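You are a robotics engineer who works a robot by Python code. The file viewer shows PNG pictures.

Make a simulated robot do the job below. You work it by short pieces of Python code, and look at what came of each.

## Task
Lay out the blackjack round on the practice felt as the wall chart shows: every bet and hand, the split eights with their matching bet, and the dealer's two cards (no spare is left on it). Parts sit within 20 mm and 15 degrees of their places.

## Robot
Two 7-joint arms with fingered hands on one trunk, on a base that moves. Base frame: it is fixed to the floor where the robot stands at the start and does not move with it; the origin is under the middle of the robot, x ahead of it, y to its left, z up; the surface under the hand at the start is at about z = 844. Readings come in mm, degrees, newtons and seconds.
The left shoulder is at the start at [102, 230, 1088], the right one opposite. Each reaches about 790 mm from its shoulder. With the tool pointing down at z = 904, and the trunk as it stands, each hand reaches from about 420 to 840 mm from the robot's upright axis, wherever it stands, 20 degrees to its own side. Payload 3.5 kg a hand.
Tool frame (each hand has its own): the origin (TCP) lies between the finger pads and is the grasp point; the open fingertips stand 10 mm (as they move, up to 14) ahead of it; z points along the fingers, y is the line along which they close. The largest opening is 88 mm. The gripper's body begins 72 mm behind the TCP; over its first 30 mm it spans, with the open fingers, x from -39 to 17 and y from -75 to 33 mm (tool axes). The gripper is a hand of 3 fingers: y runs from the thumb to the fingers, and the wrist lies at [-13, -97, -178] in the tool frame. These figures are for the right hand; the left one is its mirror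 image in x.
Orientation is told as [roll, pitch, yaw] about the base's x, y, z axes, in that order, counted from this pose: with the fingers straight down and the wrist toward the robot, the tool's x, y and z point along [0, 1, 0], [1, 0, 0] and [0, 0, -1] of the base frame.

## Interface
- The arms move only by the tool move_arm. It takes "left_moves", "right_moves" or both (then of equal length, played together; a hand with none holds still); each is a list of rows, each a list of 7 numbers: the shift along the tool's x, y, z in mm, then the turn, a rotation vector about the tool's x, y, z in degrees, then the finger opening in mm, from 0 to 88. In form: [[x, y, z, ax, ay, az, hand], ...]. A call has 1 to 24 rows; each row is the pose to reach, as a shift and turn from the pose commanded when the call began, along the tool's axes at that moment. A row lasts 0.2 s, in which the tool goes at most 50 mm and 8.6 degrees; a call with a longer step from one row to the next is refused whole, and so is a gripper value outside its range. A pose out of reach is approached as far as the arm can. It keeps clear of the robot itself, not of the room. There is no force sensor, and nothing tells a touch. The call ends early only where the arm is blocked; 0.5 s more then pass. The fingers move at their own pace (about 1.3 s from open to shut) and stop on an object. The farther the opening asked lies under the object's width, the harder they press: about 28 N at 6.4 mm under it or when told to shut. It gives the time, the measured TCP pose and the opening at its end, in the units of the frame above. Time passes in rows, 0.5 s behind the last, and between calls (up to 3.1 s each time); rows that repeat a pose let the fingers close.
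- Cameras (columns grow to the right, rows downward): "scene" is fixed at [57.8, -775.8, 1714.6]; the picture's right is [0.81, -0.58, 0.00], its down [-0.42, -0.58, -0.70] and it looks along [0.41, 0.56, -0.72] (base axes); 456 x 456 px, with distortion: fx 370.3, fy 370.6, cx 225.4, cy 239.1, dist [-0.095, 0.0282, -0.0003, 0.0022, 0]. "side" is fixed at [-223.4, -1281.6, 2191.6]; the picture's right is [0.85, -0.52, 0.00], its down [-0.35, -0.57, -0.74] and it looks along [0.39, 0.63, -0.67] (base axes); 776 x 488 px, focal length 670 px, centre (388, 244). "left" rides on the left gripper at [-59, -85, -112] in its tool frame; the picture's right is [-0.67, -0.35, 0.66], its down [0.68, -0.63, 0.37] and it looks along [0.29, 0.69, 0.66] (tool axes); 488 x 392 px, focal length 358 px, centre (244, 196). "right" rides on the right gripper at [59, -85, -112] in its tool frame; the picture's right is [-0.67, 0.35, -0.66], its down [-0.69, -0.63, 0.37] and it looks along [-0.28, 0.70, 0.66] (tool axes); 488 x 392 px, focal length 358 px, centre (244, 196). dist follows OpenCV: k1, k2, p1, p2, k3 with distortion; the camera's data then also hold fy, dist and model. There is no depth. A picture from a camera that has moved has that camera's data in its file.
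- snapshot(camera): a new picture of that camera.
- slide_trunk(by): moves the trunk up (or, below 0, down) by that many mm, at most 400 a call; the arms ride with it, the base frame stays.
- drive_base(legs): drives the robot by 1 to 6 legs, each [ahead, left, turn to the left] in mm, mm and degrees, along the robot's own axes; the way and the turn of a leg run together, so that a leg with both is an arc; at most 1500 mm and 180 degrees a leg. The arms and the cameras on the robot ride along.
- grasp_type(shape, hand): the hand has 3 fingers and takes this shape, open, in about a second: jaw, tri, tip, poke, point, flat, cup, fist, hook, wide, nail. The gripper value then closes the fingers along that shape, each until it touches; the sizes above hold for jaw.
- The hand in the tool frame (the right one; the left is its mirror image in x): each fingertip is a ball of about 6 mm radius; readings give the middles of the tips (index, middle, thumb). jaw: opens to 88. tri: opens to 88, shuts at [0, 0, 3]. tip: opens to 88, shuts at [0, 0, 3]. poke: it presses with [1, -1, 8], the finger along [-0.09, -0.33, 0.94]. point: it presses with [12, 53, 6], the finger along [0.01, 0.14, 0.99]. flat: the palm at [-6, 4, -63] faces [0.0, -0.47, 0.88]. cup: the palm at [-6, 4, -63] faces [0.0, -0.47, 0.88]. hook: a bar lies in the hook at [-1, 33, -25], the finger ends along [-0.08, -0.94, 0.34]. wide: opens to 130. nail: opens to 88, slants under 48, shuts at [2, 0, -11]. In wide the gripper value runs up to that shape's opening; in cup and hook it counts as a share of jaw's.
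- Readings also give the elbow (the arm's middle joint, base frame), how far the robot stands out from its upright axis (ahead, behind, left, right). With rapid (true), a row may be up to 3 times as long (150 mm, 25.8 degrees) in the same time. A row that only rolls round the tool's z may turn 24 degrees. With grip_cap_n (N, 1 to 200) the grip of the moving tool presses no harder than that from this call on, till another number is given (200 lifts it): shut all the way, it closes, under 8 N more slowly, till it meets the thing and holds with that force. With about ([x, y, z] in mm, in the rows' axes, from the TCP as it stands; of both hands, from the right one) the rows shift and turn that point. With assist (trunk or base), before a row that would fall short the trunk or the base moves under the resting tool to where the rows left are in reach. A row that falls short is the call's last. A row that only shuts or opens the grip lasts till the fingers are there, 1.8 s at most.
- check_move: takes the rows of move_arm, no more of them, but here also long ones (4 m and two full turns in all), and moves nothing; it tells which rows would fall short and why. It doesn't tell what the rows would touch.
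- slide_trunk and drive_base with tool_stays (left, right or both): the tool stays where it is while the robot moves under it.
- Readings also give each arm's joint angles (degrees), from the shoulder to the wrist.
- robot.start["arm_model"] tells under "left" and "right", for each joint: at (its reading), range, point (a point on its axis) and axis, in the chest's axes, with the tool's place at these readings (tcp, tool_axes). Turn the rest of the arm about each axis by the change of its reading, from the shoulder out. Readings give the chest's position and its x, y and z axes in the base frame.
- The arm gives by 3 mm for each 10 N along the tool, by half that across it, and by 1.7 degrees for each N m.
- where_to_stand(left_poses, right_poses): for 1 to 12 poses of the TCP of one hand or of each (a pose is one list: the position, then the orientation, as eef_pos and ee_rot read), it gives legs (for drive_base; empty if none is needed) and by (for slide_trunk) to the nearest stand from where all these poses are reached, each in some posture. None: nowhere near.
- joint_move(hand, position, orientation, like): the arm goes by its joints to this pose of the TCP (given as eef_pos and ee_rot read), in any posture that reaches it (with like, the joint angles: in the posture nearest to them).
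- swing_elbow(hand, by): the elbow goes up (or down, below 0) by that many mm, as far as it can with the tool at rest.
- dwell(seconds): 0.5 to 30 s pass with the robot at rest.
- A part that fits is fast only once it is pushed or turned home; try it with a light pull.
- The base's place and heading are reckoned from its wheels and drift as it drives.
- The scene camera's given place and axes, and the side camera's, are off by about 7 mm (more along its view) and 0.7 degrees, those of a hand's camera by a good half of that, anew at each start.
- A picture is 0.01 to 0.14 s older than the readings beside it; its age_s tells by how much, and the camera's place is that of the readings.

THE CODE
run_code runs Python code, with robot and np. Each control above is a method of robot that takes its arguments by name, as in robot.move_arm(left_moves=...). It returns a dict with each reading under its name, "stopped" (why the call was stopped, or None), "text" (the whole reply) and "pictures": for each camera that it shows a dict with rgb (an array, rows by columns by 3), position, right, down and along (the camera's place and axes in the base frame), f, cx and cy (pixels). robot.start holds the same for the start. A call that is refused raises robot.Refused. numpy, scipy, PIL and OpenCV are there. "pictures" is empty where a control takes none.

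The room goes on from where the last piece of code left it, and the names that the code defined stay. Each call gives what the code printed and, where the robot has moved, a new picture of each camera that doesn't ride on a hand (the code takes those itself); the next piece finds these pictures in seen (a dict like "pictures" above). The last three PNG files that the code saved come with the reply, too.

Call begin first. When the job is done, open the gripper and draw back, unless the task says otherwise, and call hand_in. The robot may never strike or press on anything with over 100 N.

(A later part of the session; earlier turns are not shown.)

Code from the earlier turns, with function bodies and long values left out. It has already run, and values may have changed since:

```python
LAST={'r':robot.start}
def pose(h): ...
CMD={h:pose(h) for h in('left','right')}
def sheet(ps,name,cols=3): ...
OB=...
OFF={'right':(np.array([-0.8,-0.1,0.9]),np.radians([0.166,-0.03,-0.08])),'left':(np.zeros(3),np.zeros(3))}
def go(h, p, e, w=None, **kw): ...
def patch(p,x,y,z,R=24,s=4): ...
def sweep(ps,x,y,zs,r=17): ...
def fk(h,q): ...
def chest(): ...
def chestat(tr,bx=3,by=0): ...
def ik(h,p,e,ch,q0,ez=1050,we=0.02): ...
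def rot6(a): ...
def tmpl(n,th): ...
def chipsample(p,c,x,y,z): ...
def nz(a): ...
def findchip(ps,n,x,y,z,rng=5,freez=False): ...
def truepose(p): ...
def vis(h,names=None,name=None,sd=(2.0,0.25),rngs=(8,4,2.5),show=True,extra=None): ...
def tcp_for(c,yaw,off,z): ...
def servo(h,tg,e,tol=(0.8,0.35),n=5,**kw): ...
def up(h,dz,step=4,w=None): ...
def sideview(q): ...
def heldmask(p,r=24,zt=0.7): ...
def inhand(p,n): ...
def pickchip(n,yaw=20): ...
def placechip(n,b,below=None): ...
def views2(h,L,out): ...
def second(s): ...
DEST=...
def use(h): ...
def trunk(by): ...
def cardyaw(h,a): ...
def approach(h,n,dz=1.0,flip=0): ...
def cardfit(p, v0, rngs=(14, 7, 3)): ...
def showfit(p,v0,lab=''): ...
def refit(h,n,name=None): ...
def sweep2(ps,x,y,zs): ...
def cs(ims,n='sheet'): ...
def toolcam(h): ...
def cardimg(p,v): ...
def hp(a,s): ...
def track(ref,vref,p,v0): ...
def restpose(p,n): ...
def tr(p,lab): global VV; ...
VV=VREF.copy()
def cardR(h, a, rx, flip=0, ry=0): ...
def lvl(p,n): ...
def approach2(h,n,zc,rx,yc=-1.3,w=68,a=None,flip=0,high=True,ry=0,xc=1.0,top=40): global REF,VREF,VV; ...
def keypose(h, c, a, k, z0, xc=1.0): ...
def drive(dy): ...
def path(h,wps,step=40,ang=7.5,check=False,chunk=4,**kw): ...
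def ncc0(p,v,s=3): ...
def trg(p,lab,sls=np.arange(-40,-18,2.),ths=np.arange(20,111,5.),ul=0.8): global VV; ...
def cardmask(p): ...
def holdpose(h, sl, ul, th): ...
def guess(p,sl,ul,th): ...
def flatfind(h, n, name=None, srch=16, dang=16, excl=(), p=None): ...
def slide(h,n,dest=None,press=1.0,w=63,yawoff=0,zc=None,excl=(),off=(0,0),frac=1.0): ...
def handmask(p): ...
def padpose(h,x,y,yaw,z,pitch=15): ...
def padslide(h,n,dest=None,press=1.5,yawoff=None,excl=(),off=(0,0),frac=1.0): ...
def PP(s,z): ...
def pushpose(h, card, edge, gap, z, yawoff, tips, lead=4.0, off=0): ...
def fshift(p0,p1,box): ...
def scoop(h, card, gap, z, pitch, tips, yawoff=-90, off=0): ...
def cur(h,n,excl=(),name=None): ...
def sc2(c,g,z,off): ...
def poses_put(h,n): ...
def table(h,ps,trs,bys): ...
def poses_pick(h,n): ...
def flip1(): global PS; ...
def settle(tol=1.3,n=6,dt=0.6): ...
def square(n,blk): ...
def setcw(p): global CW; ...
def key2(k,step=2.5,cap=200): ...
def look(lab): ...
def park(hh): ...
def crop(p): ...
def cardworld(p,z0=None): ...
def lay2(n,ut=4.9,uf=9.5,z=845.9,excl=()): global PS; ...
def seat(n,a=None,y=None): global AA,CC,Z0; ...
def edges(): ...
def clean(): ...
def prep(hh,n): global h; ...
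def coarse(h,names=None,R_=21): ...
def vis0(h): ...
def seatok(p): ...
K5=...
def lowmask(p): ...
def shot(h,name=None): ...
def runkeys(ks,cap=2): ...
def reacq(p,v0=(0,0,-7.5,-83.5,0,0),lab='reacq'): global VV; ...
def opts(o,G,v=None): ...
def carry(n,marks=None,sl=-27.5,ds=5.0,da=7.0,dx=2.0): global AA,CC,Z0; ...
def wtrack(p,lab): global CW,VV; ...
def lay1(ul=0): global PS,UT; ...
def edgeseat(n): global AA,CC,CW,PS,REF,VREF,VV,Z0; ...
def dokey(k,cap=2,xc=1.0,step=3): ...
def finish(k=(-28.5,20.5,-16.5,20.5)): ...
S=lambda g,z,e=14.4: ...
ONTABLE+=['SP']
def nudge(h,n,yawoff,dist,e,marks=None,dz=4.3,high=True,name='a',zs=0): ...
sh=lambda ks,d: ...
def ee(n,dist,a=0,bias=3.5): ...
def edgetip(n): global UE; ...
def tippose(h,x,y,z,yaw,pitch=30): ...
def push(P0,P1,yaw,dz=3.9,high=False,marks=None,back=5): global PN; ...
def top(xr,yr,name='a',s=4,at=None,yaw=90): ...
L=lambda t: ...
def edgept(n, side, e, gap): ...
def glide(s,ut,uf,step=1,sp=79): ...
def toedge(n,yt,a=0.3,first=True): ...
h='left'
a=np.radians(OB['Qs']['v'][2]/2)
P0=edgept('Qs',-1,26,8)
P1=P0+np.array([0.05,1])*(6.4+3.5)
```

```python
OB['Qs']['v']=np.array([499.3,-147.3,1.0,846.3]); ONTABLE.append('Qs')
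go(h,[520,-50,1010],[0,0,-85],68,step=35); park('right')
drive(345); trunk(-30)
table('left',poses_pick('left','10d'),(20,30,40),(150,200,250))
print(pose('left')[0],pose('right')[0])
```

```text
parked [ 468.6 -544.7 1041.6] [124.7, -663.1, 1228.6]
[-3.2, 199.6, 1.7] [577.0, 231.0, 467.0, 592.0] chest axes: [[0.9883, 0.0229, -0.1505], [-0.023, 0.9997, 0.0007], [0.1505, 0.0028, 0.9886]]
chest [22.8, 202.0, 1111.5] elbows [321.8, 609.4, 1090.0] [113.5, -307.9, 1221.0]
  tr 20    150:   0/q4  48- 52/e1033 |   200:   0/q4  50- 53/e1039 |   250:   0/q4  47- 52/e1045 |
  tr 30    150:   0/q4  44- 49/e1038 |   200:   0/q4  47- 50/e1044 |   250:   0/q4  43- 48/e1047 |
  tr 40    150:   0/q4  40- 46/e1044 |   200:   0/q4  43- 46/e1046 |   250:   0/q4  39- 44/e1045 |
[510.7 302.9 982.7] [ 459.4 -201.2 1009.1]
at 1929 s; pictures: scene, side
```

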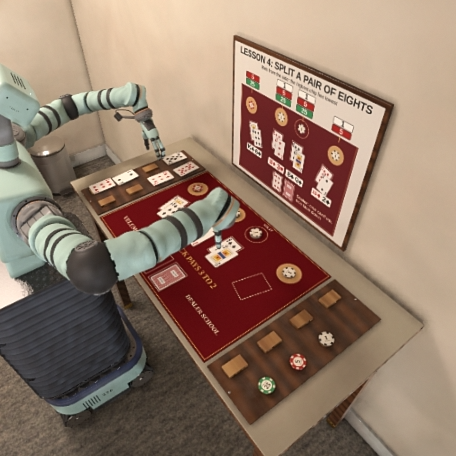

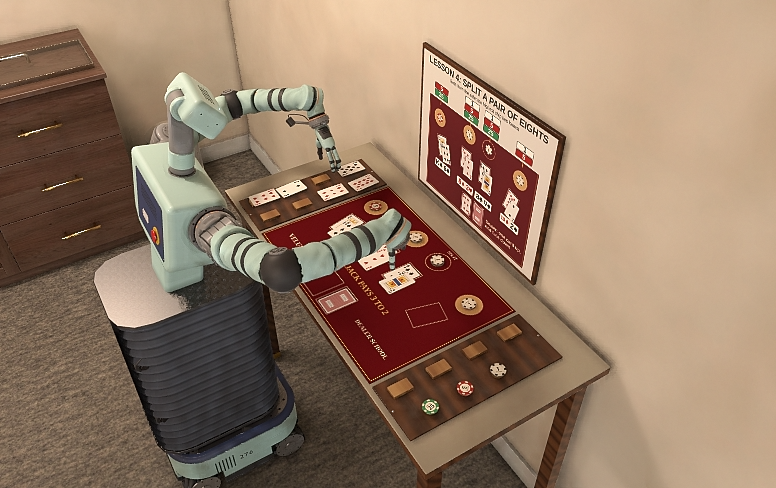

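```python
OFF['left']=(np.array([4,-4.,0]),np.array([0,0,-.02]))
p=prep('left','10d'); print(seatok(p))
```

```text
coarse 5752 -1.0 [  4.5 -10.5   0.5] vis [647.5  291.4  942.86] [ -0.23  -0.11 -85.08] read [642.  301.7 943. ] n 75 med 0.21 sd [0.22 0.12 0.45] w 68.1
10d was [643.8 298.8   4.9 856.3] now [644.  299.  856.1] 4.8 tilt 0.3 41 0.05
rest pose in tool [ 1.16  0.61  0.52 -0.36  0.06 -0.12] cardfit [ 1.17  0.64  0.7  -0.22 -0.3  -0.08] elbow 1040.4
lag [ 1.2  0.1 -2.1]
every row is in reach
 [79.5, 30.1, -48.0, 44.9, 122.5, -87.9, -38.3]
True
at 1938 s; pictures: scene, side, a.png
```

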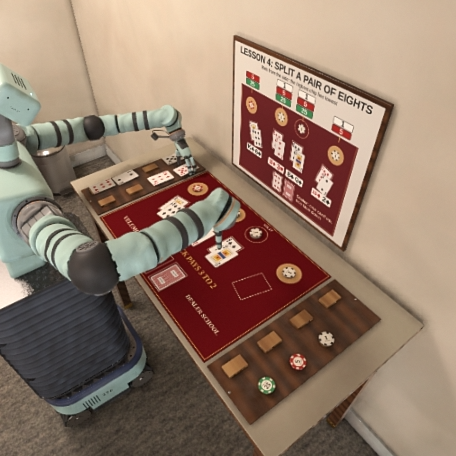

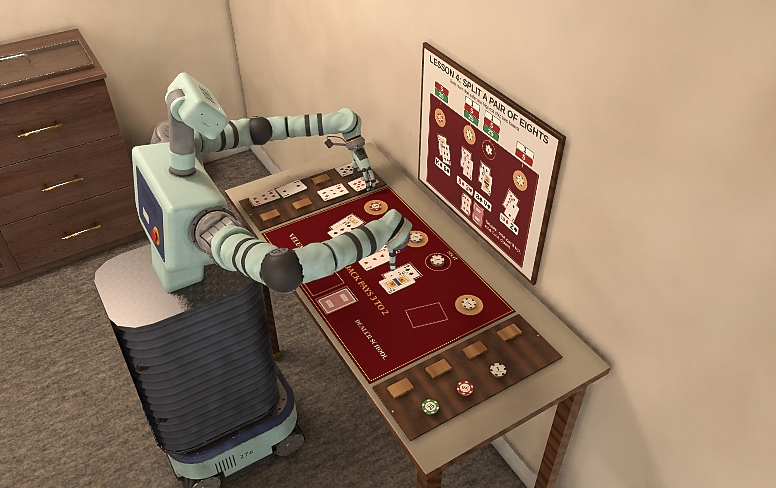

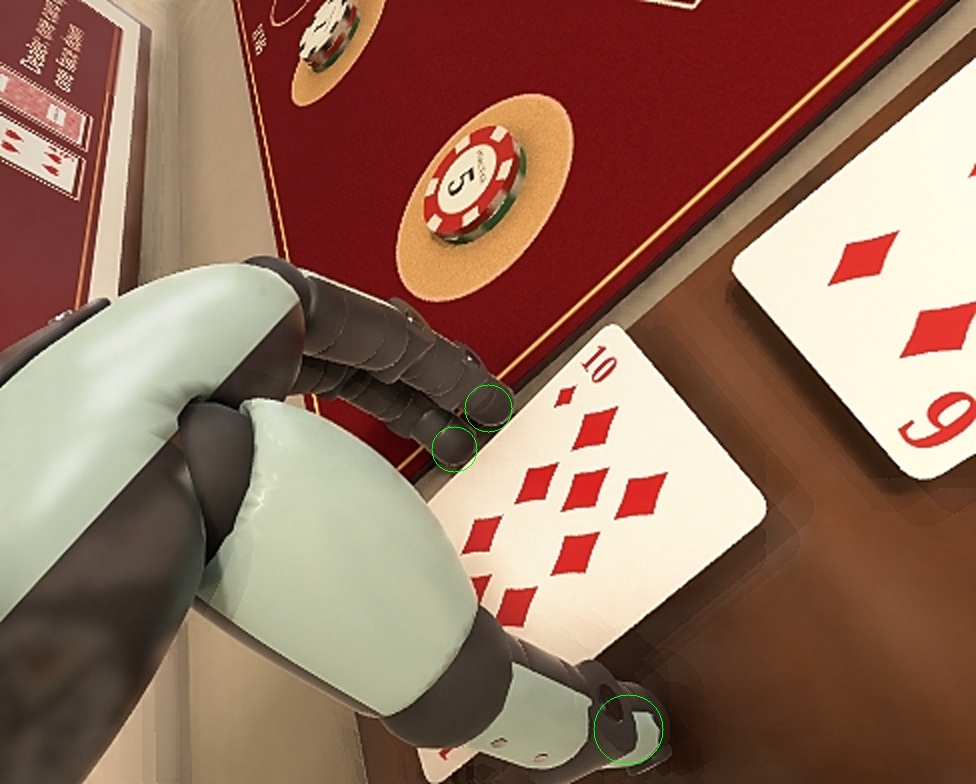

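```python
PS=[]; ok=runkeys(K5[:7]); print(ok); sheet([crop(q) for q in PS],'sheet',4)
```

```text
lag [ 1.5  0.3 -0.7] (-35.7, 12.3, 35.5, 8.3) ncc 1.0 w 60.6 / 59.3  low [-29.    9.2] high [28.2  9. ] tilt -0.2 along -0.2 yaw 5.0 th [-35.2  12.9] f [37.7  7. ] [38.4  7.7]
lag [-0.   1.  -2.8] (-34.3, 11.8, 31.8, 7.8) ncc 1.0 w 54.9 / 54.2  low [-29.6   9.1] high [27.4 13. ] tilt 3.9 along 0.4 yaw 4.6 th [-33.1  12.2] f [33.9  7.2] [33.3  7. ]
lag [ 1.8  1.7 -1.7] (-33.8, 10.0, 28.8, 7.6) ncc 0.98 w 50.0 / 50.6  low [-28.    8.6] high [28.  20.2] tilt 11.7 along 0.1 yaw 5.1 th [-33.2  11. ] f [28.9  6.9] [29.5  7.5]
lag [ 1.2  1.  -1.2] (-33.5, 8.3, 26, 8.8) ncc 0.97 w 45.9 / 47.5  low [-26.4   8.2] high [25.5 32.3] tilt 24.9 along -0.3 yaw 3.4 th [-31.9   9.3] f [26.   8.4] [25.1  8.8]
lag [1.2 0.9 0.1] (-33, 7.7, 22.8, 15) ncc 0.98 w 42.8 / 44.3  low [-25.3   8. ] high [20.  42.6] tilt 37.3 along -1.1 yaw 1.1 th [-31.5   8.2] f [23.4 15.1] [22.7 14.9]
lag [ 0.7  0.8 -0.4] (-33, 7.8, 19.1, 19) ncc 0.99 w 39.5 / 41.3  low [-27.1   4.8] high [14.1 44.4] tilt 43.9 along 0.0 yaw 2.8 th [-32.2   8.3] f [19.3 17.2] [18.5 18.5]
lag [ 0.2  0.6 -2.3] (-32.5, 7.8, 16.0, 19) ncc 0.98 w 37.3 / 37.8  low [-28.1   4.1] high [ 8.8 47.9] tilt 49.9 along 0.8 yaw 3.3 th [-32.4   8.4] f [15.3 16.9] [16.3 18.3]
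True
at 1948 s; pictures: scene, side, sheet.png
```

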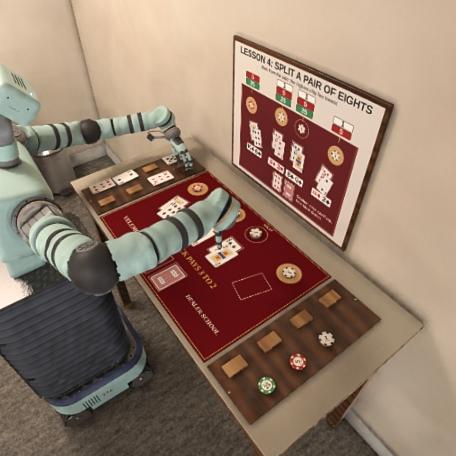

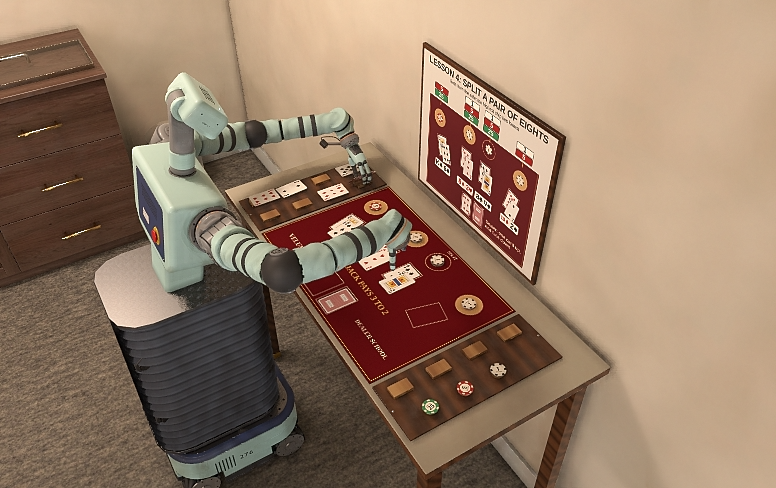

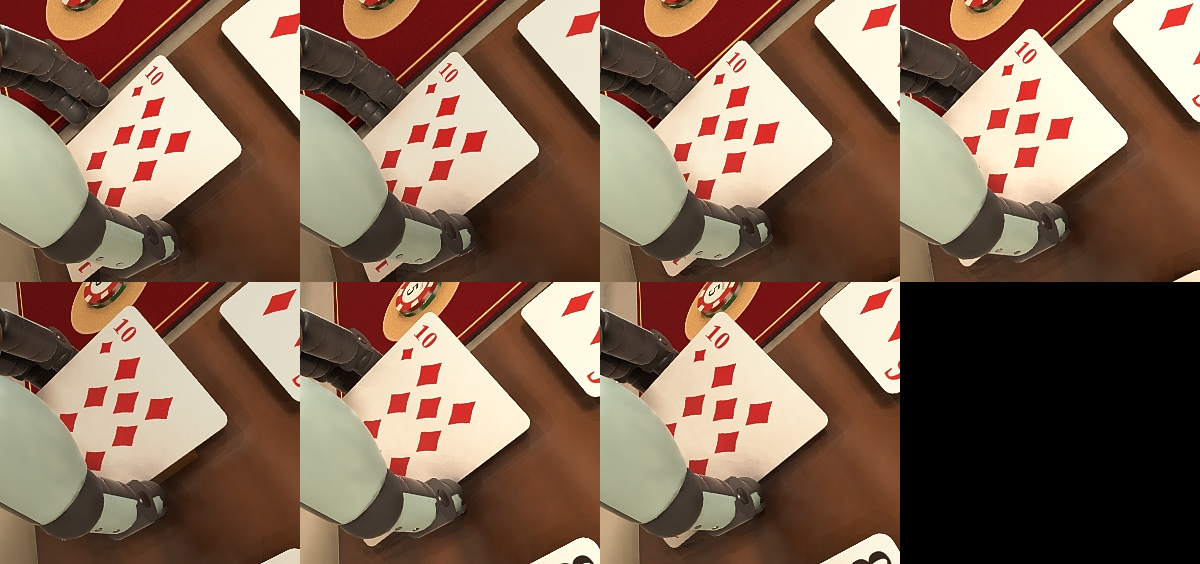

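```python
PS=[]; ok=runkeys(K5[7:]) and finish(); print(ok); sheet([crop(q) for q in PS],'sheet',4)
```

```text
lag [ 1.3  1.1 -1.5] (-32.3, 8.5, 12.3, 19.3) ncc 0.98 w 34.3 / 33.9  low [-30.3   2.1] high [ 8.1 44.5] tilt 47.8 along 1.1 yaw 3.6 th [-31.8   9.1] f [12.1 17.7] [13.7 19.2]
lag [-0.6 -0.4 -1.8] (-31.5, 10.5, 6, 20.5) ncc 0.97 w 27.6 / 26.8  low [-32.9   0.1] high [ 2.6 45. ] tilt 51.6 along 0.7 yaw 0.5 th [-32.2  10.4] f [ 5.4 19. ] [ 8.1 21.3]
lag [ 0.7  1.2 -0.8] (-31, 13, 1, 21.5) ncc 0.96 w 22.4 / 21.1  low [-32.9  -0.4] high [-0.8 46.9] tilt 55.7 along 0.8 yaw -0.6 th [-30.8  14. ] f [ 0.8 21.8] [ 3.2 22. ]
lag [ 1.8  0.8 -1.9] (-31, 15, -5, 21.5) ncc 0.96 w 15.4 / 14.8  low [-32.   -0.3] high [-6.  50.6] tilt 62.7 along 0.7 yaw -2.5 th [-31.9  15.5] f [-5.3 20. ] [-3.7 20.9]
lag [ 1.7  1.2 -1.6] (-30, 17.5, -11, 21) ncc 0.95 w 6.5 / 7.3  low [-27.9   0.2] high [-9.4 54.3] tilt 71.0 along 1.1 yaw -1.2 th [-28.3  18.4] f [-12.2  20.8] [-10.6  20.7]
reacq [  2.7   0.9  -5.5 -80.    0.8   0.2] 0.95
True
at 1955 s; pictures: scene, side, sheet.png
```

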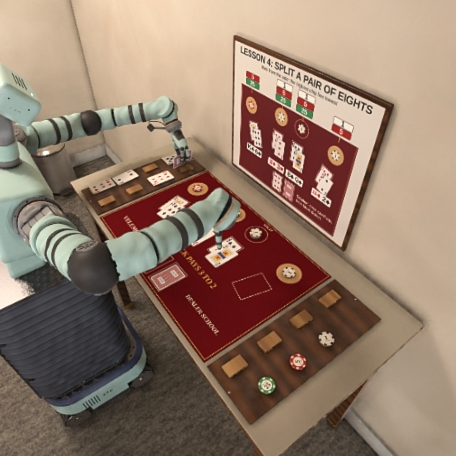

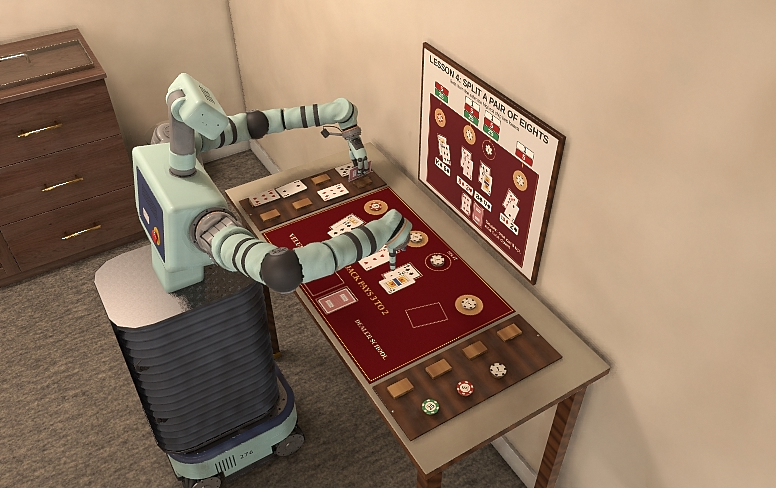

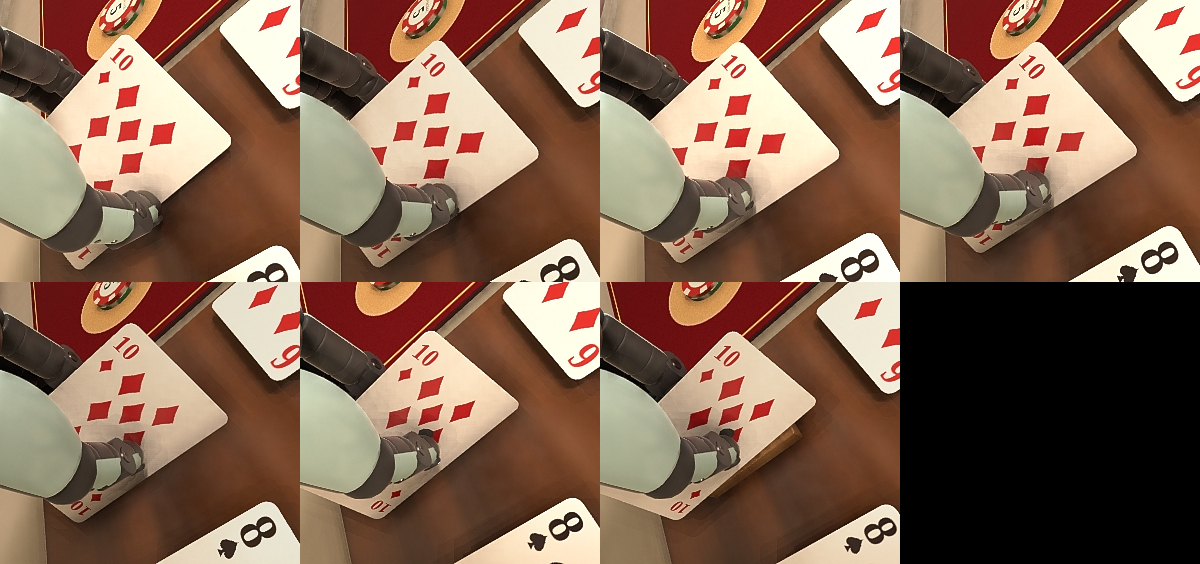

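```python
ONTABLE.remove('10d'); up(h,85,20)
go(h,[520,190,985],CMD[h][1],step=35)
trunk(20); drive(-440)
table('left',poses_put('left','10d'),(40,50,60),(-280,-240,-200))
print(pose('left')[0],pose('right')[0],LAST['r']['left_elbow'],LAST['r']['right_elbow'])
p=shot(h); reacq(p,VV)
OFF['left']=(np.array([-4,-8.,0]),np.array([0,0,-.02]))
p=carry('10d',ds=6,da=7,dx=1.5)
```

```text
chest [17.7, 201.2, 1130.4] elbows [355.0, 533.4, 1119.0] [116.3, -320.0, 1221.7]
[-0.7, -233.0, 1.4] [573.0, 231.0, 390.0, 592.0] chest axes: [[0.986, 0.0286, -0.164], [-0.0286, 0.9996, 0.0023], [0.164, 0.0024, 0.9865]]
  tr 40   -280:   0/q4  81- 82/e1049 |  -240:   0/q4  76- 77/e1049 |  -200:   0/q4  69- 72/e1049 |
  tr 50   -280:   0/q4  79- 80/e1049 |  -240:   0/q4  74- 75/e1053 |  -200:   0/q4  67- 70/e1064 |
  tr 60   -280:   0/q4  76- 78/e1063 |  -240:   0/q4  72- 72/e1067 |  -200:   0/q4  65- 67/e1077 |
[ 519.7 -235.4 1005.8] [ 470.6 -639.2 1028.8] [360.2, 97.0, 1120.3] [124.3, -752.4, 1224.6]
reacq [  2.9   1.2  -4.  -82.1   0.2   2.9] 0.98
coarse 1917 -1.0 [  0.  -12.    0.5] vis [ 503.95 -280.41  950.85] [ -1.67   3.88 -95.26] read [ 504.6 -269.2  949.8] n 24 med 0.05 sd [0.45 0.4  0.71] w 0.1
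over v [  3.01   1.42  -3.55 -82.18  -0.29   2.79] ncc 0.976 finger edge y,z [  5.3 -31.9] thumb edge [-2.5 24.8] w 0.1 tips [[4.3, 3.0], [5.4, 2.9], [-6.7, 2.5]]
vis [ 499.97 -277.22  875.65] [ -1.29   4.2  -94.75] read [ 500.3 -265.1  873.8] n 14 med 0.03 sd [0.18 0.23 0.77] w 0.1
low v [  3.11   1.63  -3.14 -82.43   0.     2.8 ] ncc 0.974 finger edge y,z [  5.4 -31.5] thumb edge [-2.1 25.2] w 0.1 tips [[4.3, 3.0], [5.4, 2.9], [-6.7, 2.5]]
  low [-26.8   5.1] high [-15.2  61.1] tilt 78.3 along -0.3 yaw -6.7 th [-29.6  28.2] f [-18.5  27. ] [-17.9  26.6]
[357.3, 55.8, 1047.9]
at 1969 s; pictures: scene, side, a.png
```

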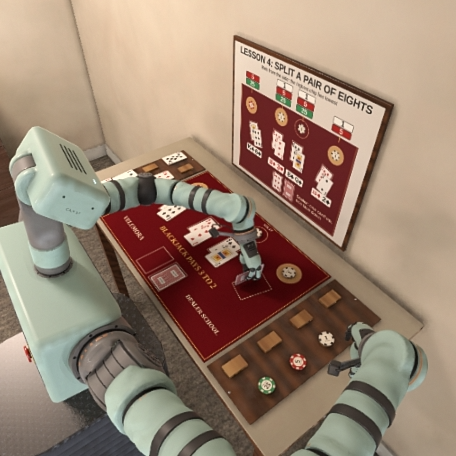

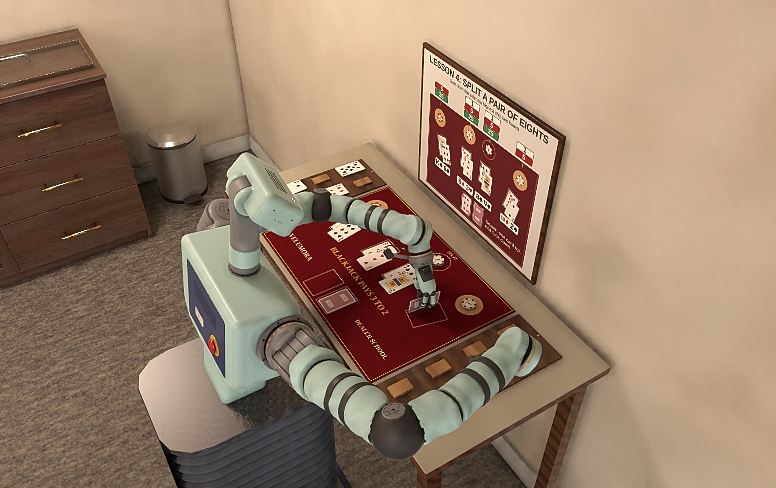

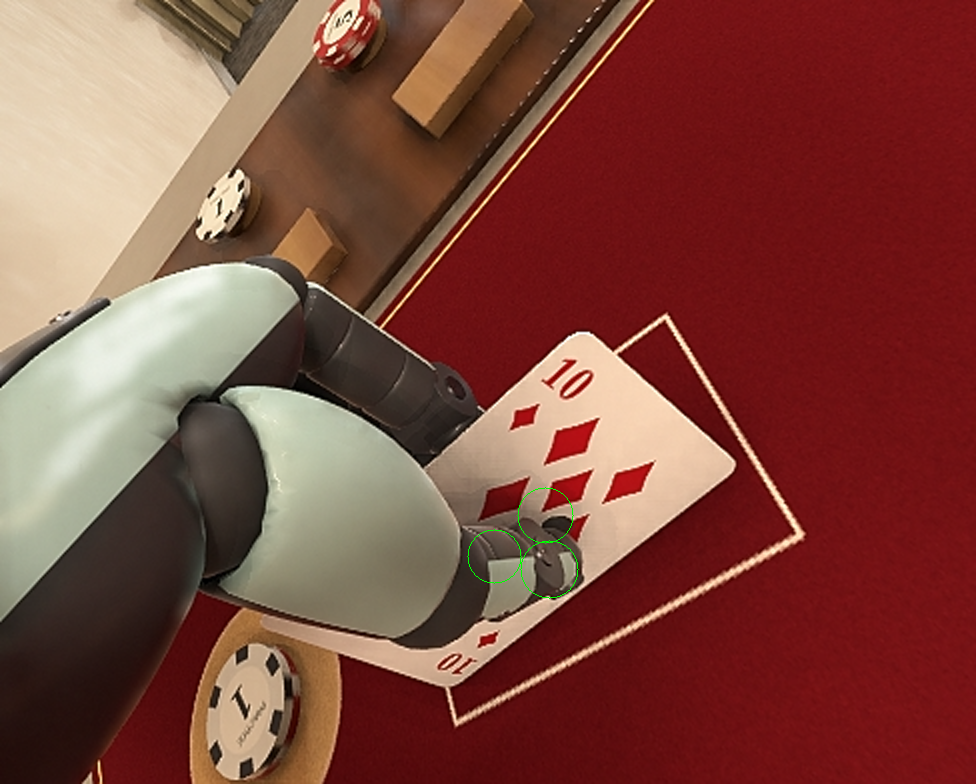

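```python
lay1(ul=0,du=5.7)
```

```text
loose ncc 0.95 w 3.2 / 4  low [-37.5  -1.9] high [-5.1 45.1] tilt 55.4 along 0.5 yaw -10.7 th [-30.4  21.8] f [-14.6  21.5] [-15.2  21.3]
(-32, 15, -12.8, 15.5) ncc 0.94 w 7.0 / 7.2  low [-36.8  -1.9] high [-3.5 44.6] tilt 54.3 along 0.8 yaw -10.2 th [-33.1  14.4] f [-11.8  15.1] [-11.1  14.9]
(-32.5, 11, -11, 13) ncc 0.97 w 6.5 / 7.2  low [-28.1  -1.4] high [-5.6 51. ] tilt 66.4 along -1.0 yaw -17.7 th [-31.2  10.5] f [-11.2  12.6] [-10.4  12.4]
UT 4.3
-7 ncc 0.97 w 12.8 / 13.6  low [-27.   -3.4] high [-5.  49.2] tilt 66.9 along -1.2 yaw -18.0 th [-32.4   2.7] f [-6.   8.4] [-6.1  9. ]
-1 ncc 0.97 w 20.8 / 19.5  low [-29.1  -2.8] high [ 1.9 44.8] tilt 56.4 along -0.8 yaw -18.0 th [-33.8   4.5] f [-0.1  8.3] [-0.8  8.5]
5 ncc 0.97 w 26.1 / 25.2  low [-30.   -2.6] high [ 8.9 38.7] tilt 46.3 along -1.8 yaw -17.1 th [-33.6   4.5] f [5.7 8.9] [6.3 7.9]
11 ncc 0.97 w 31.1 / 31.2  low [-31.5  -2.8] high [13.2 32. ] tilt 37.5 along -2.1 yaw -17.0 th [-34.4   3.6] f [10.4  6.8] [11.9  7.7]
lag [1.7 0.2 4. ] elbow [341.1, 60.8, 1012.8]
at 1977 s; pictures: scene, side, sheet.png
```

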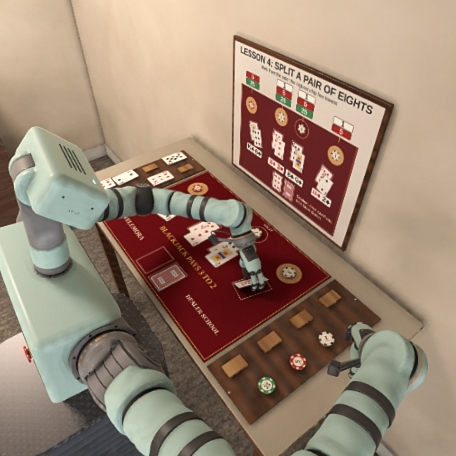

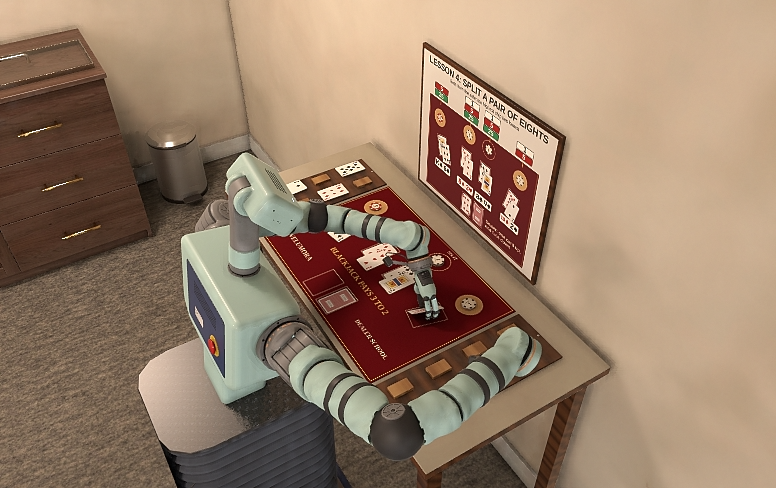

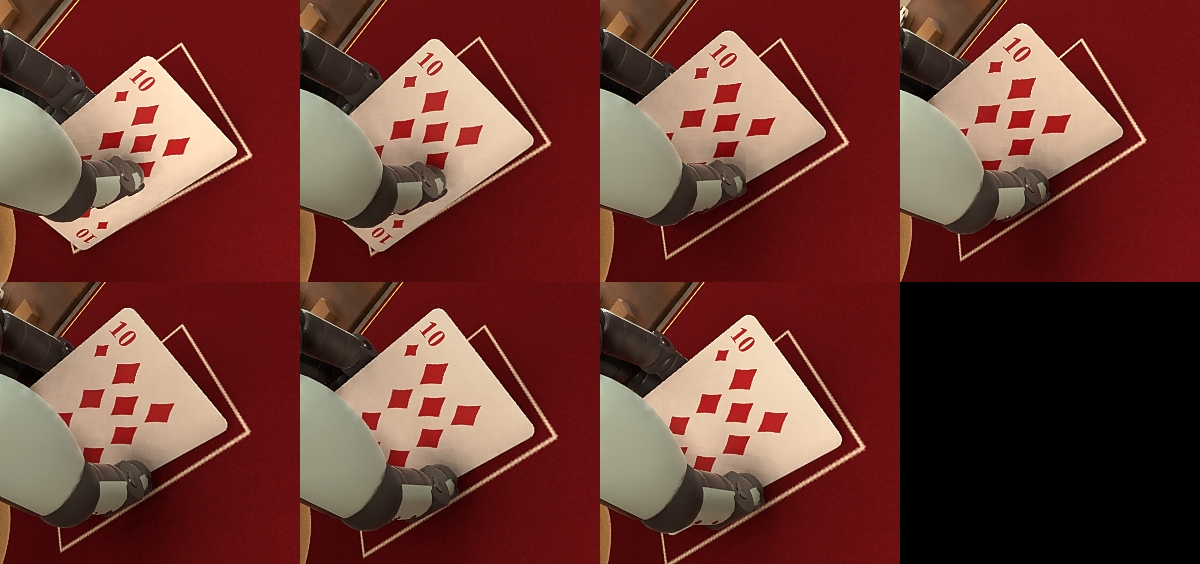

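```python
lay2('10d',ut=4.9,uf=8.3,z=845.9,excl=('S3',)); print(LAST['r']['left_elbow'])
```

```text
17 ncc 0.97 w 38.8 / 37.1  low [-32.8  -1.5] high [17.5 24.3] tilt 26.8 along -2.2 yaw -16.8 th [-34.   5.] f [17.4  7. ] [16.9  6.8]
23 ncc 0.97 w 43.4 / 43.1  low [-33.   -1.7] high [20.7 15.9] tilt 17.9 along -2.1 yaw -16.4 th [-34.2   5. ] f [23.6  8.2] [24.   6.9]
29 ncc 0.97 w 49.1 / 49.1  low [-33.   -1.6] high [22.  10.8] tilt 12.5 along -1.7 yaw -16.6 th [-34.1   4.8] f [28.7  8.3] [28.9  6.4]
35 ncc 0.98 w 57.2 / 55.1  low [-33.5  -0.9] high [22.8 -0.8] tilt 0.1 along -2.5 yaw -16.8 th [-35.    4.2] f [35.6  6.6] [34.8  7.1]
40 ncc 0.98 w 61.5 / 60.1  low [-33.1  -0.7] high [23.3 -0.8] tilt -0.1 along -2.3 yaw -16.8 th [-34.2   5. ] f [40.5  6.7] [40.9  7.2]
tracker [ 499.  -295.   -16.8  845.9]
10d at [ 499.  -294.   -16.8  845.9] error [-1.7  0.  -3. ] pts 15 med 0.09
[361.4, 45.3, 1061.6]
at 1983 s; pictures: scene, side, a.png, sheet.png
```

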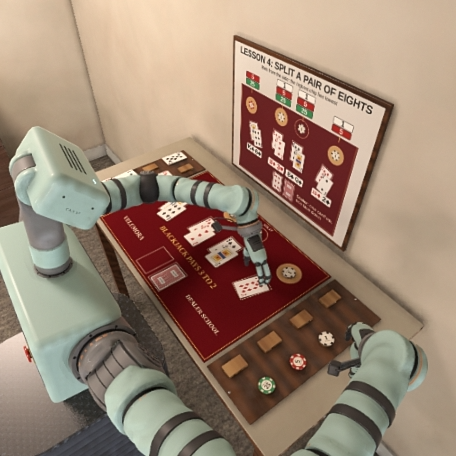

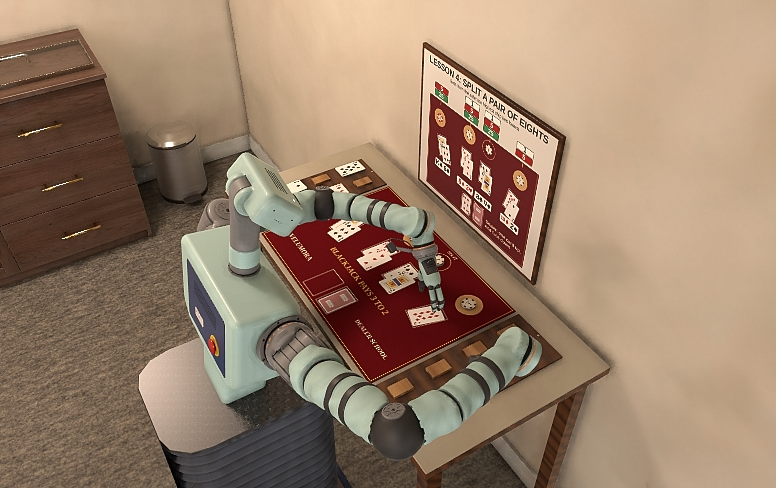

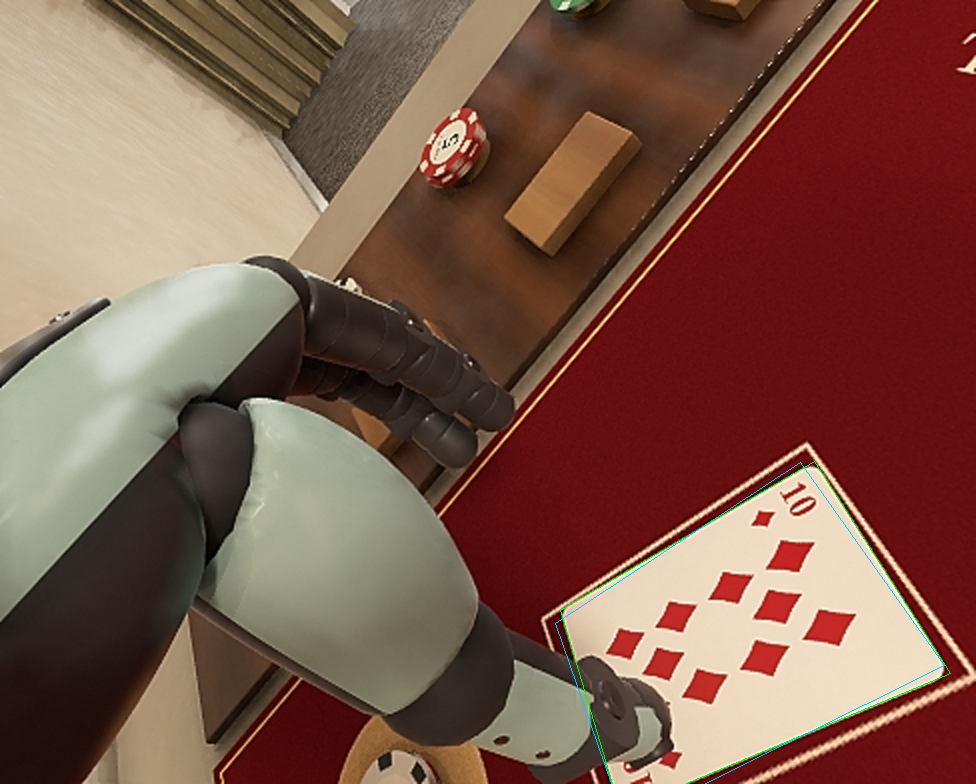

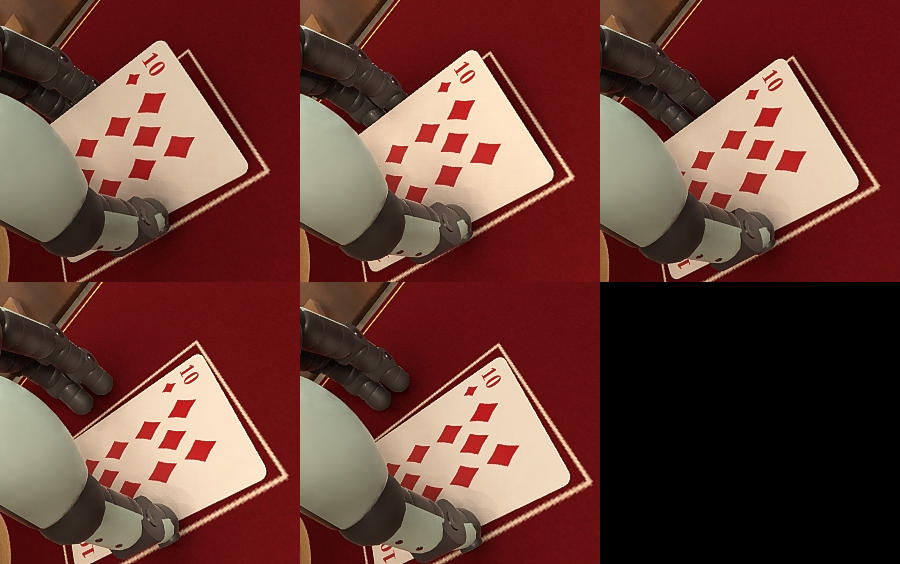

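```python
ONTABLE.remove('S3'); ONTABLE.append('10d')
up(h,60,25)
print('2s'); table('left',poses_pick('left','2s'),(60,80,100,120),(60,110,160,210))
print('6h'); table('left',poses_pick('left','6h'),(80,100,120,140),(60,110,160,210))
a=np.radians(-13.8); DEST['tmp']=(468.4+24*np.sin(a),-305.2-24*np.cos(a),-13.8); print(DEST['tmp'])
print('put 2s'); table('left',poses_put('left','tmp'),(50,70,90),(-280,-240,-200,-160))
print('put 6h'); table('left',poses_put('left','6h'),(70,100,130),(-100,-50,0,50,100))
```

```text
2s
  tr 60     60:   0/q4  88-101/e1053 |   110:   0/q4  96-107/e1078 |   160:   0/q4 103-111/e1082 |   210:   0/q4 107-114/e1049 |
  tr 80     60:   0/q4  84- 98/e1069 |   110:   0/q4  92-104/e1091 |   160:   0/q4  99-107/e1113 |   210:   0/q4 103-110/e1077 |
  tr 100     60:   0/q4  79- 94/e1080 |   110:   0/q4  88- 99/e1103 |   160:   0/q4  94-103/e1120 |   210:   0/q4  99-106/e1098 |
  tr 120     60:   0/q4  74- 89/e1093 |   110:   0/q4  83- 95/e1113 |   160:   0/q4  89- 99/e1127 |   210:   0/q4  94-102/e1114 |
6h
  tr 80     60:   0/q4 100-116/e1087 |   110:   0/q4 108-122/e1116 |   160:   0/q4 115-126/e1137 |   210:   0/q4 120-128/e1094 |
  tr 100     60:   0/q4  96-112/e1102 |   110:   0/q4 104-118/e1130 |   160:   0/q4 112-122/e1150 |   210:   0/q4 116-125/e1124 |
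  tr 120     60:   0/q4  92-108/e1117 |   110:   0/q4 100-114/e1140 |   160:   0/q4 107-118/e1157 |   210:   0/q4 112-121/e1135 |
  tr 140     60:   0/q4  87-104/e1129 |   110:   0/q4  96-110/e1148 |   160:   0/q4 102-114/e1163 |   210:   0/q4 107-117/e1145 |
(np.float64(462.67519701811403), np.float64(-328.50722271783127), -13.8)
put 2s
  tr 50   -280:   0/q4  86- 87/e1054 |  -240:   0/q4  80- 83/e1070 |  -200:   0/q4  73- 77/e1073 |  -160:   0/q4  63- 69/e1074 |
  tr 70   -280:   0/q4  82- 83/e1088 |  -240:   0/q4  76- 78/e1082 |  -200:   0/q4  68- 72/e1081 |  -160:   0/q4  58- 64/e1081 |
  tr 90   -280:   0/q4  77- 79/e1096 |  -240:   0/q4  71- 73/e1097 |  -200:   0/q4  63- 67/e1101 |  -160:   0/q4  52- 58/e1104 |
put 6h
  tr 70   -100:   0/q4 131-132/e1049 |   -50:   0/q4 127-129/e1049 |     0:   0/q4 121-125/e1053 |    50:   0/q4 114-120/e1100 |   100:   0/q4 105-113/e1084 |
  tr 100   -100:   0/q4 125-126/e1064 |   -50:   0/q4 121-123/e1056 |     0:   0/q4 116-119/e1061 |    50:   0/q4 109-114/e1105 |   100:   0/q4 100-107/e1129 |
  tr 130   -100:   0/q4 118-120/e1082 |   -50:   0/q4 115-116/e1073 |     0:   0/q4 110-113/e1064 |    50:   0/q4 103-107/e1068 |   100:   0/q4  94-100/e1094 |
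at 1984 s; pictures: scene, side
```

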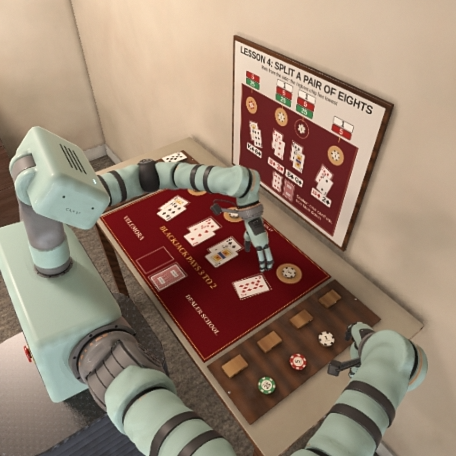

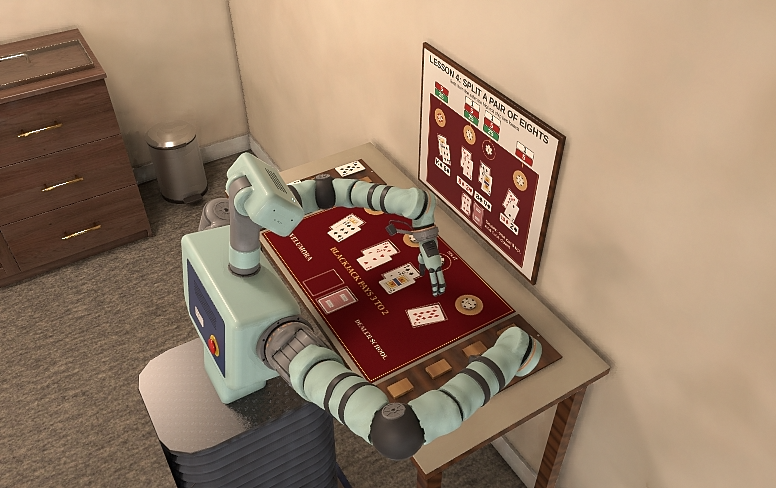

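```python
go(h,[460,-60,990],[0,0,-85],68,step=35,grip_cap_n=200)
trunk(40); drive(375)
print(pose('left')[0],pose('right')[0],LAST['r']['left_elbow'],LAST['r']['right_elbow'])
OFF['left']=(np.array([6,-10.,0]),np.array([0,0,-.02]))
p=prep('left','2s'); print(seatok(p))
```

```text
chest [10.2, -236.6, 1170.3] elbows [246.0, 237.8, 1149.5] [127.2, -767.0, 1219.4]
[-10.7, 133.4, 1.7] [520.0, 233.0, 535.0, 598.0] chest axes: [[0.9926, 0.0281, -0.118], [-0.0279, 0.9996, 0.0031], [0.118, 0.0003, 0.993]]
[ 447.   318.7 1030.3] [ 457.2 -271.6 1068.5] [233.7, 608.6, 1151.7] [113.7, -393.5, 1219.6]
coarse 4742 -1.5 [16.5 -7.5  3. ] vis [436.78 395.37 942.75] [  0.33  -0.11 -85.41] read [420.5 406.2 942.4] n 57 med 0.13 sd [0.18 0.12 0.36] w 68.4
2s was [425.3 393.4   4.5 856.9] now [425.4 393.4 856.9] 4.7 tilt 0.2 41 0.03
rest pose in tool [ 0.69 -0.01  0.9  -0.18 -0.06 -0.1 ] cardfit [ 0.71  0.    0.9  -0.13  0.03 -0.07] elbow 1077.2
lag [ 2.4  3.7 -1. ]
every row is in reach
 [35.7, 69.0, -39.4, 102.8, 123.0, -72.7, -39.6]
True
at 1995 s; pictures: scene, side, a.png
```

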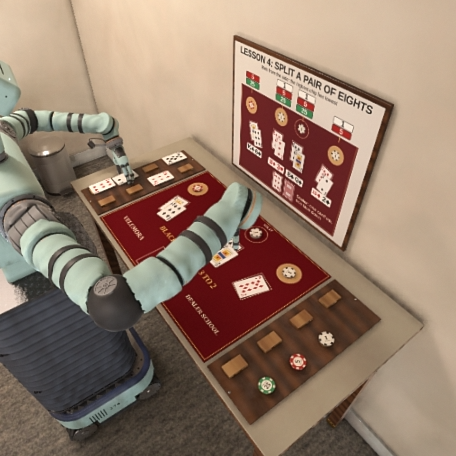

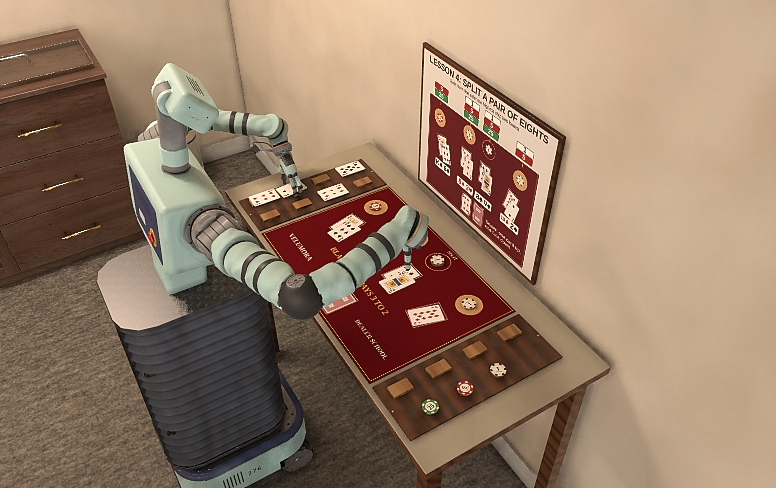

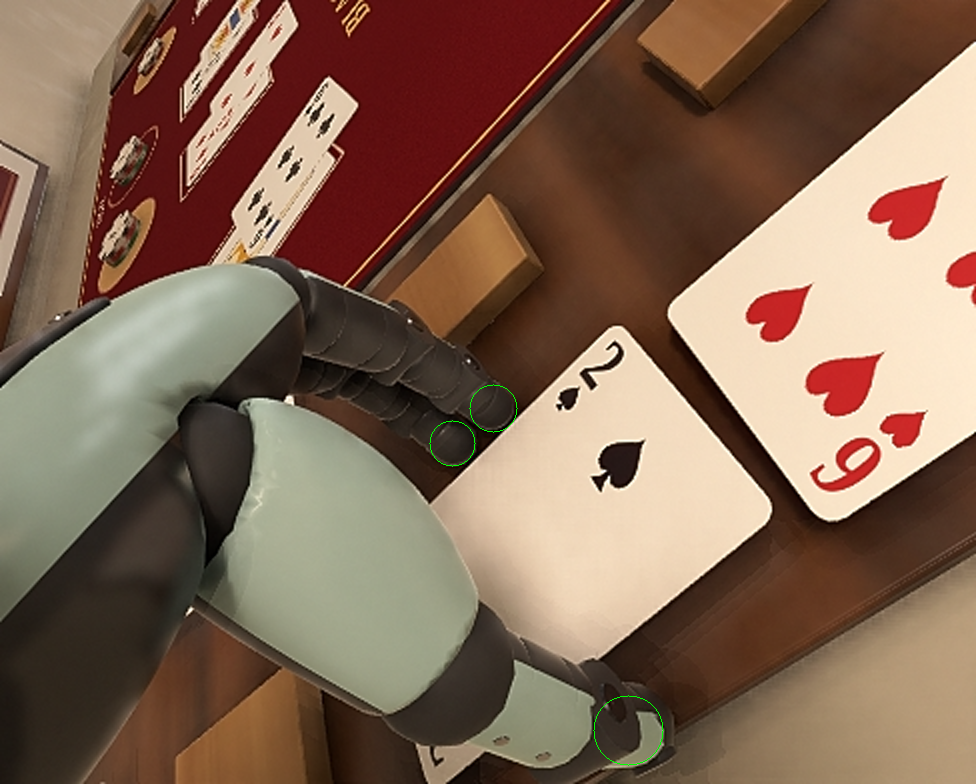

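```python
PS=[]; ok=runkeys(K5[:7]); print(ok); sheet([crop(q) for q in PS],'sheet',4)
```

```text
lag [ 1.2  1.4 -1.3] (-35.7, 12.3, 35.5, 8.3) ncc 1.0 w 59.9 / 59.3  low [-28.1  10.4] high [29.1 10.6] tilt 0.3 along -0.0 yaw 4.3 th [-34.9  11.9] f [36.7  6.9] [36.1  7. ]
lag [ 0.1  2.2 -1.6] (-34.3, 11.8, 31.8, 7.8) ncc 1.0 w 53.4 / 54.2  low [-26.8   8.5] high [29.6 17.9] tilt 9.5 along 0.0 yaw 3.2 th [-31.7  11.5] f [30.6  6.5] [31.6  7.8]
lag [ 0.3  0.9 -1.9] (-33.8, 10.0, 28.8, 7.6) ncc 1.0 w 51.0 / 50.6  low [-27.6   7.2] high [27.9 20.9] tilt 13.8 along -0.2 yaw 2.5 th [-34.1  10.2] f [28.8  5.7] [29.   6.9]
lag [ 0.4  2.9 -2.4] (-33.5, 8.3, 26, 8.8) ncc 1.0 w 48.7 / 47.5  low [-28.    4.9] high [22.8 31.2] tilt 27.4 along 0.6 yaw 2.1 th [-34.5   7.9] f [26.9  8.2] [26.2  8.6]
lag [-0.   0.7 -0.7] (-33, 7.7, 22.8, 15) ncc 0.99 w 44.7 / 44.3  low [-29.1   3.4] high [20.9 31.2] tilt 29.1 along 1.0 yaw 2.0 th [-32.4   7.1] f [22.3 13.5] [23.2 14. ]
lag [ 0.1  2.  -1.1] (-33, 7.8, 19.1, 19) ncc 0.99 w 40.8 / 41.3  low [-32.    1.4] high [16.4 31.5] tilt 31.8 along 0.3 yaw 0.3 th [-31.7   7.2] f [20.4 18.1] [20.  19.1]
lag [-0.8  0.8 -1.7] (-32.5, 7.8, 16.0, 19) ncc 0.99 w 34.7 / 37.8  low [-29.    1.1] high [12.4 40.3] tilt 43.4 along 0.1 yaw -0.6 th [-30.8   8. ] f [16.4 17.2] [15.6 17.9]
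True
at 2005 s; pictures: scene, side, sheet.png
```

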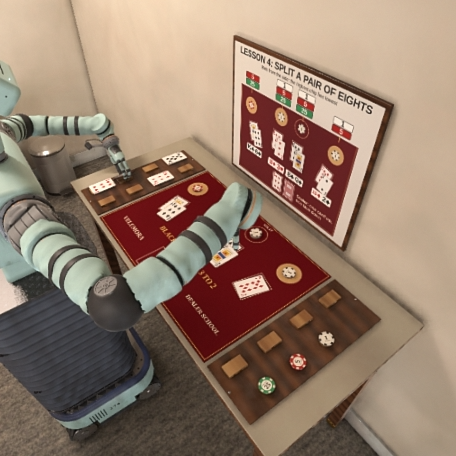

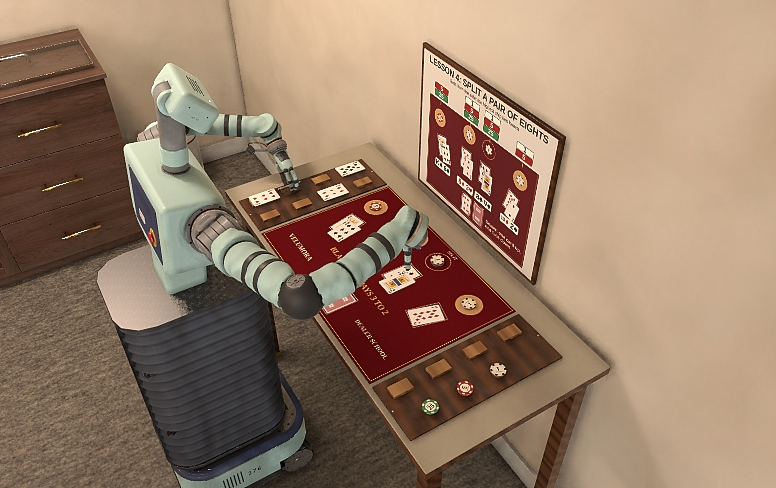

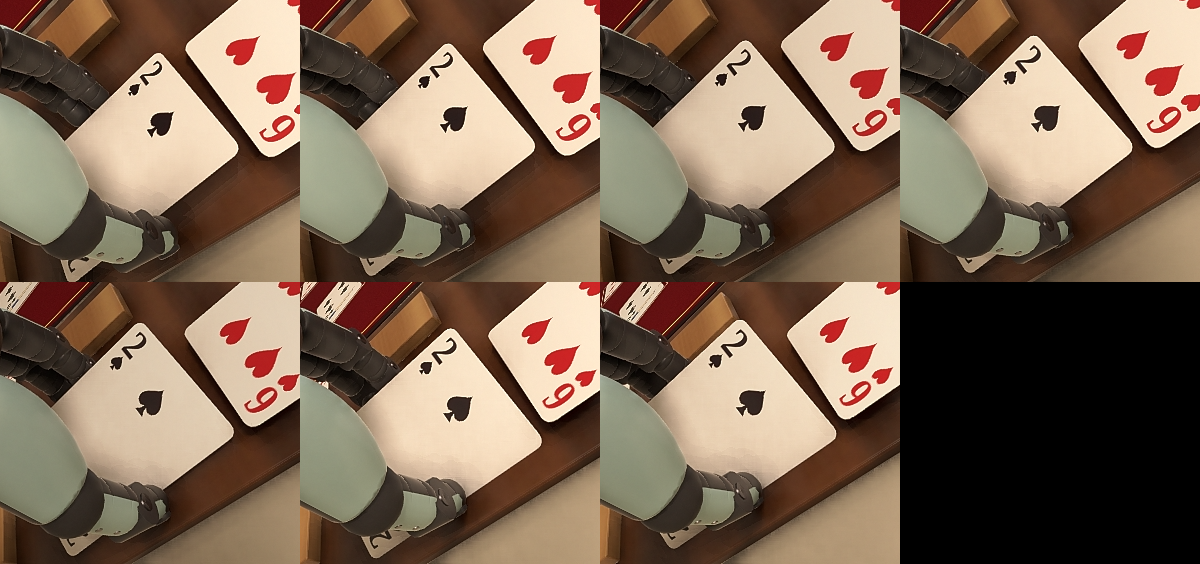

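```python
PS=[]; ok=runkeys(K5[7:]) and finish(); print(ok); sheet([crop(q) for q in PS],'sheet',4)
```

```text
lag [-0.1  1.2 -0.9] (-32.3, 8.5, 12.3, 19.3) ncc 0.98 w 31.5 / 33.9  low [-28.4   1.9] high [ 8.7 45.2] tilt 49.3 along 0.0 yaw -0.8 th [-30.8   8.7] f [12.1 17.6] [11.9 18.8]
lag [ 0.1  2.2 -1.9] (-31.5, 10.5, 6, 20.5) ncc 0.98 w 24.5 / 26.8  low [-28.9   1.9] high [ 2.3 49.7] tilt 56.6 along 0.2 yaw -1.5 th [-30.7  10.3] f [ 5.3 19.3] [ 7.  19.9]
lag [-0.2  1.1 -2.5] (-31, 13, 1, 21.5) ncc 0.98 w 22.5 / 21.1  low [-28.7   2.1] high [-1.1 52.2] tilt 61.0 along 0.2 yaw -1.6 th [-28.9  13.9] f [-0.  20.4] [ 2.  21.8]
lag [ 0.5 -0.4 -1.7] (-31, 15, -5, 21.5) ncc 0.98 w 15.0 / 14.8  low [-31.1   1.7] high [-5.5 52.8] tilt 63.2 along 0.8 yaw -2.5 th [-31.2  14.2] f [-3.7 21.8] [-3.8 21.1]
lag [ 0.2 -0.3 -1.2] (-30, 17.5, -11, 21) ncc 0.98 w 6.9 / 7.3  low [-27.1   2.3] high [-9.8 56.8] tilt 72.2 along 0.4 yaw -5.2 th [-29.1  18.6] f [-11.8  20.6] [-10.  21.]
reacq [  2.2   0.4 -10.1 -83.8  -5.5   1.2] 0.99
True
at 2017 s; pictures: scene, side, sheet.png
```

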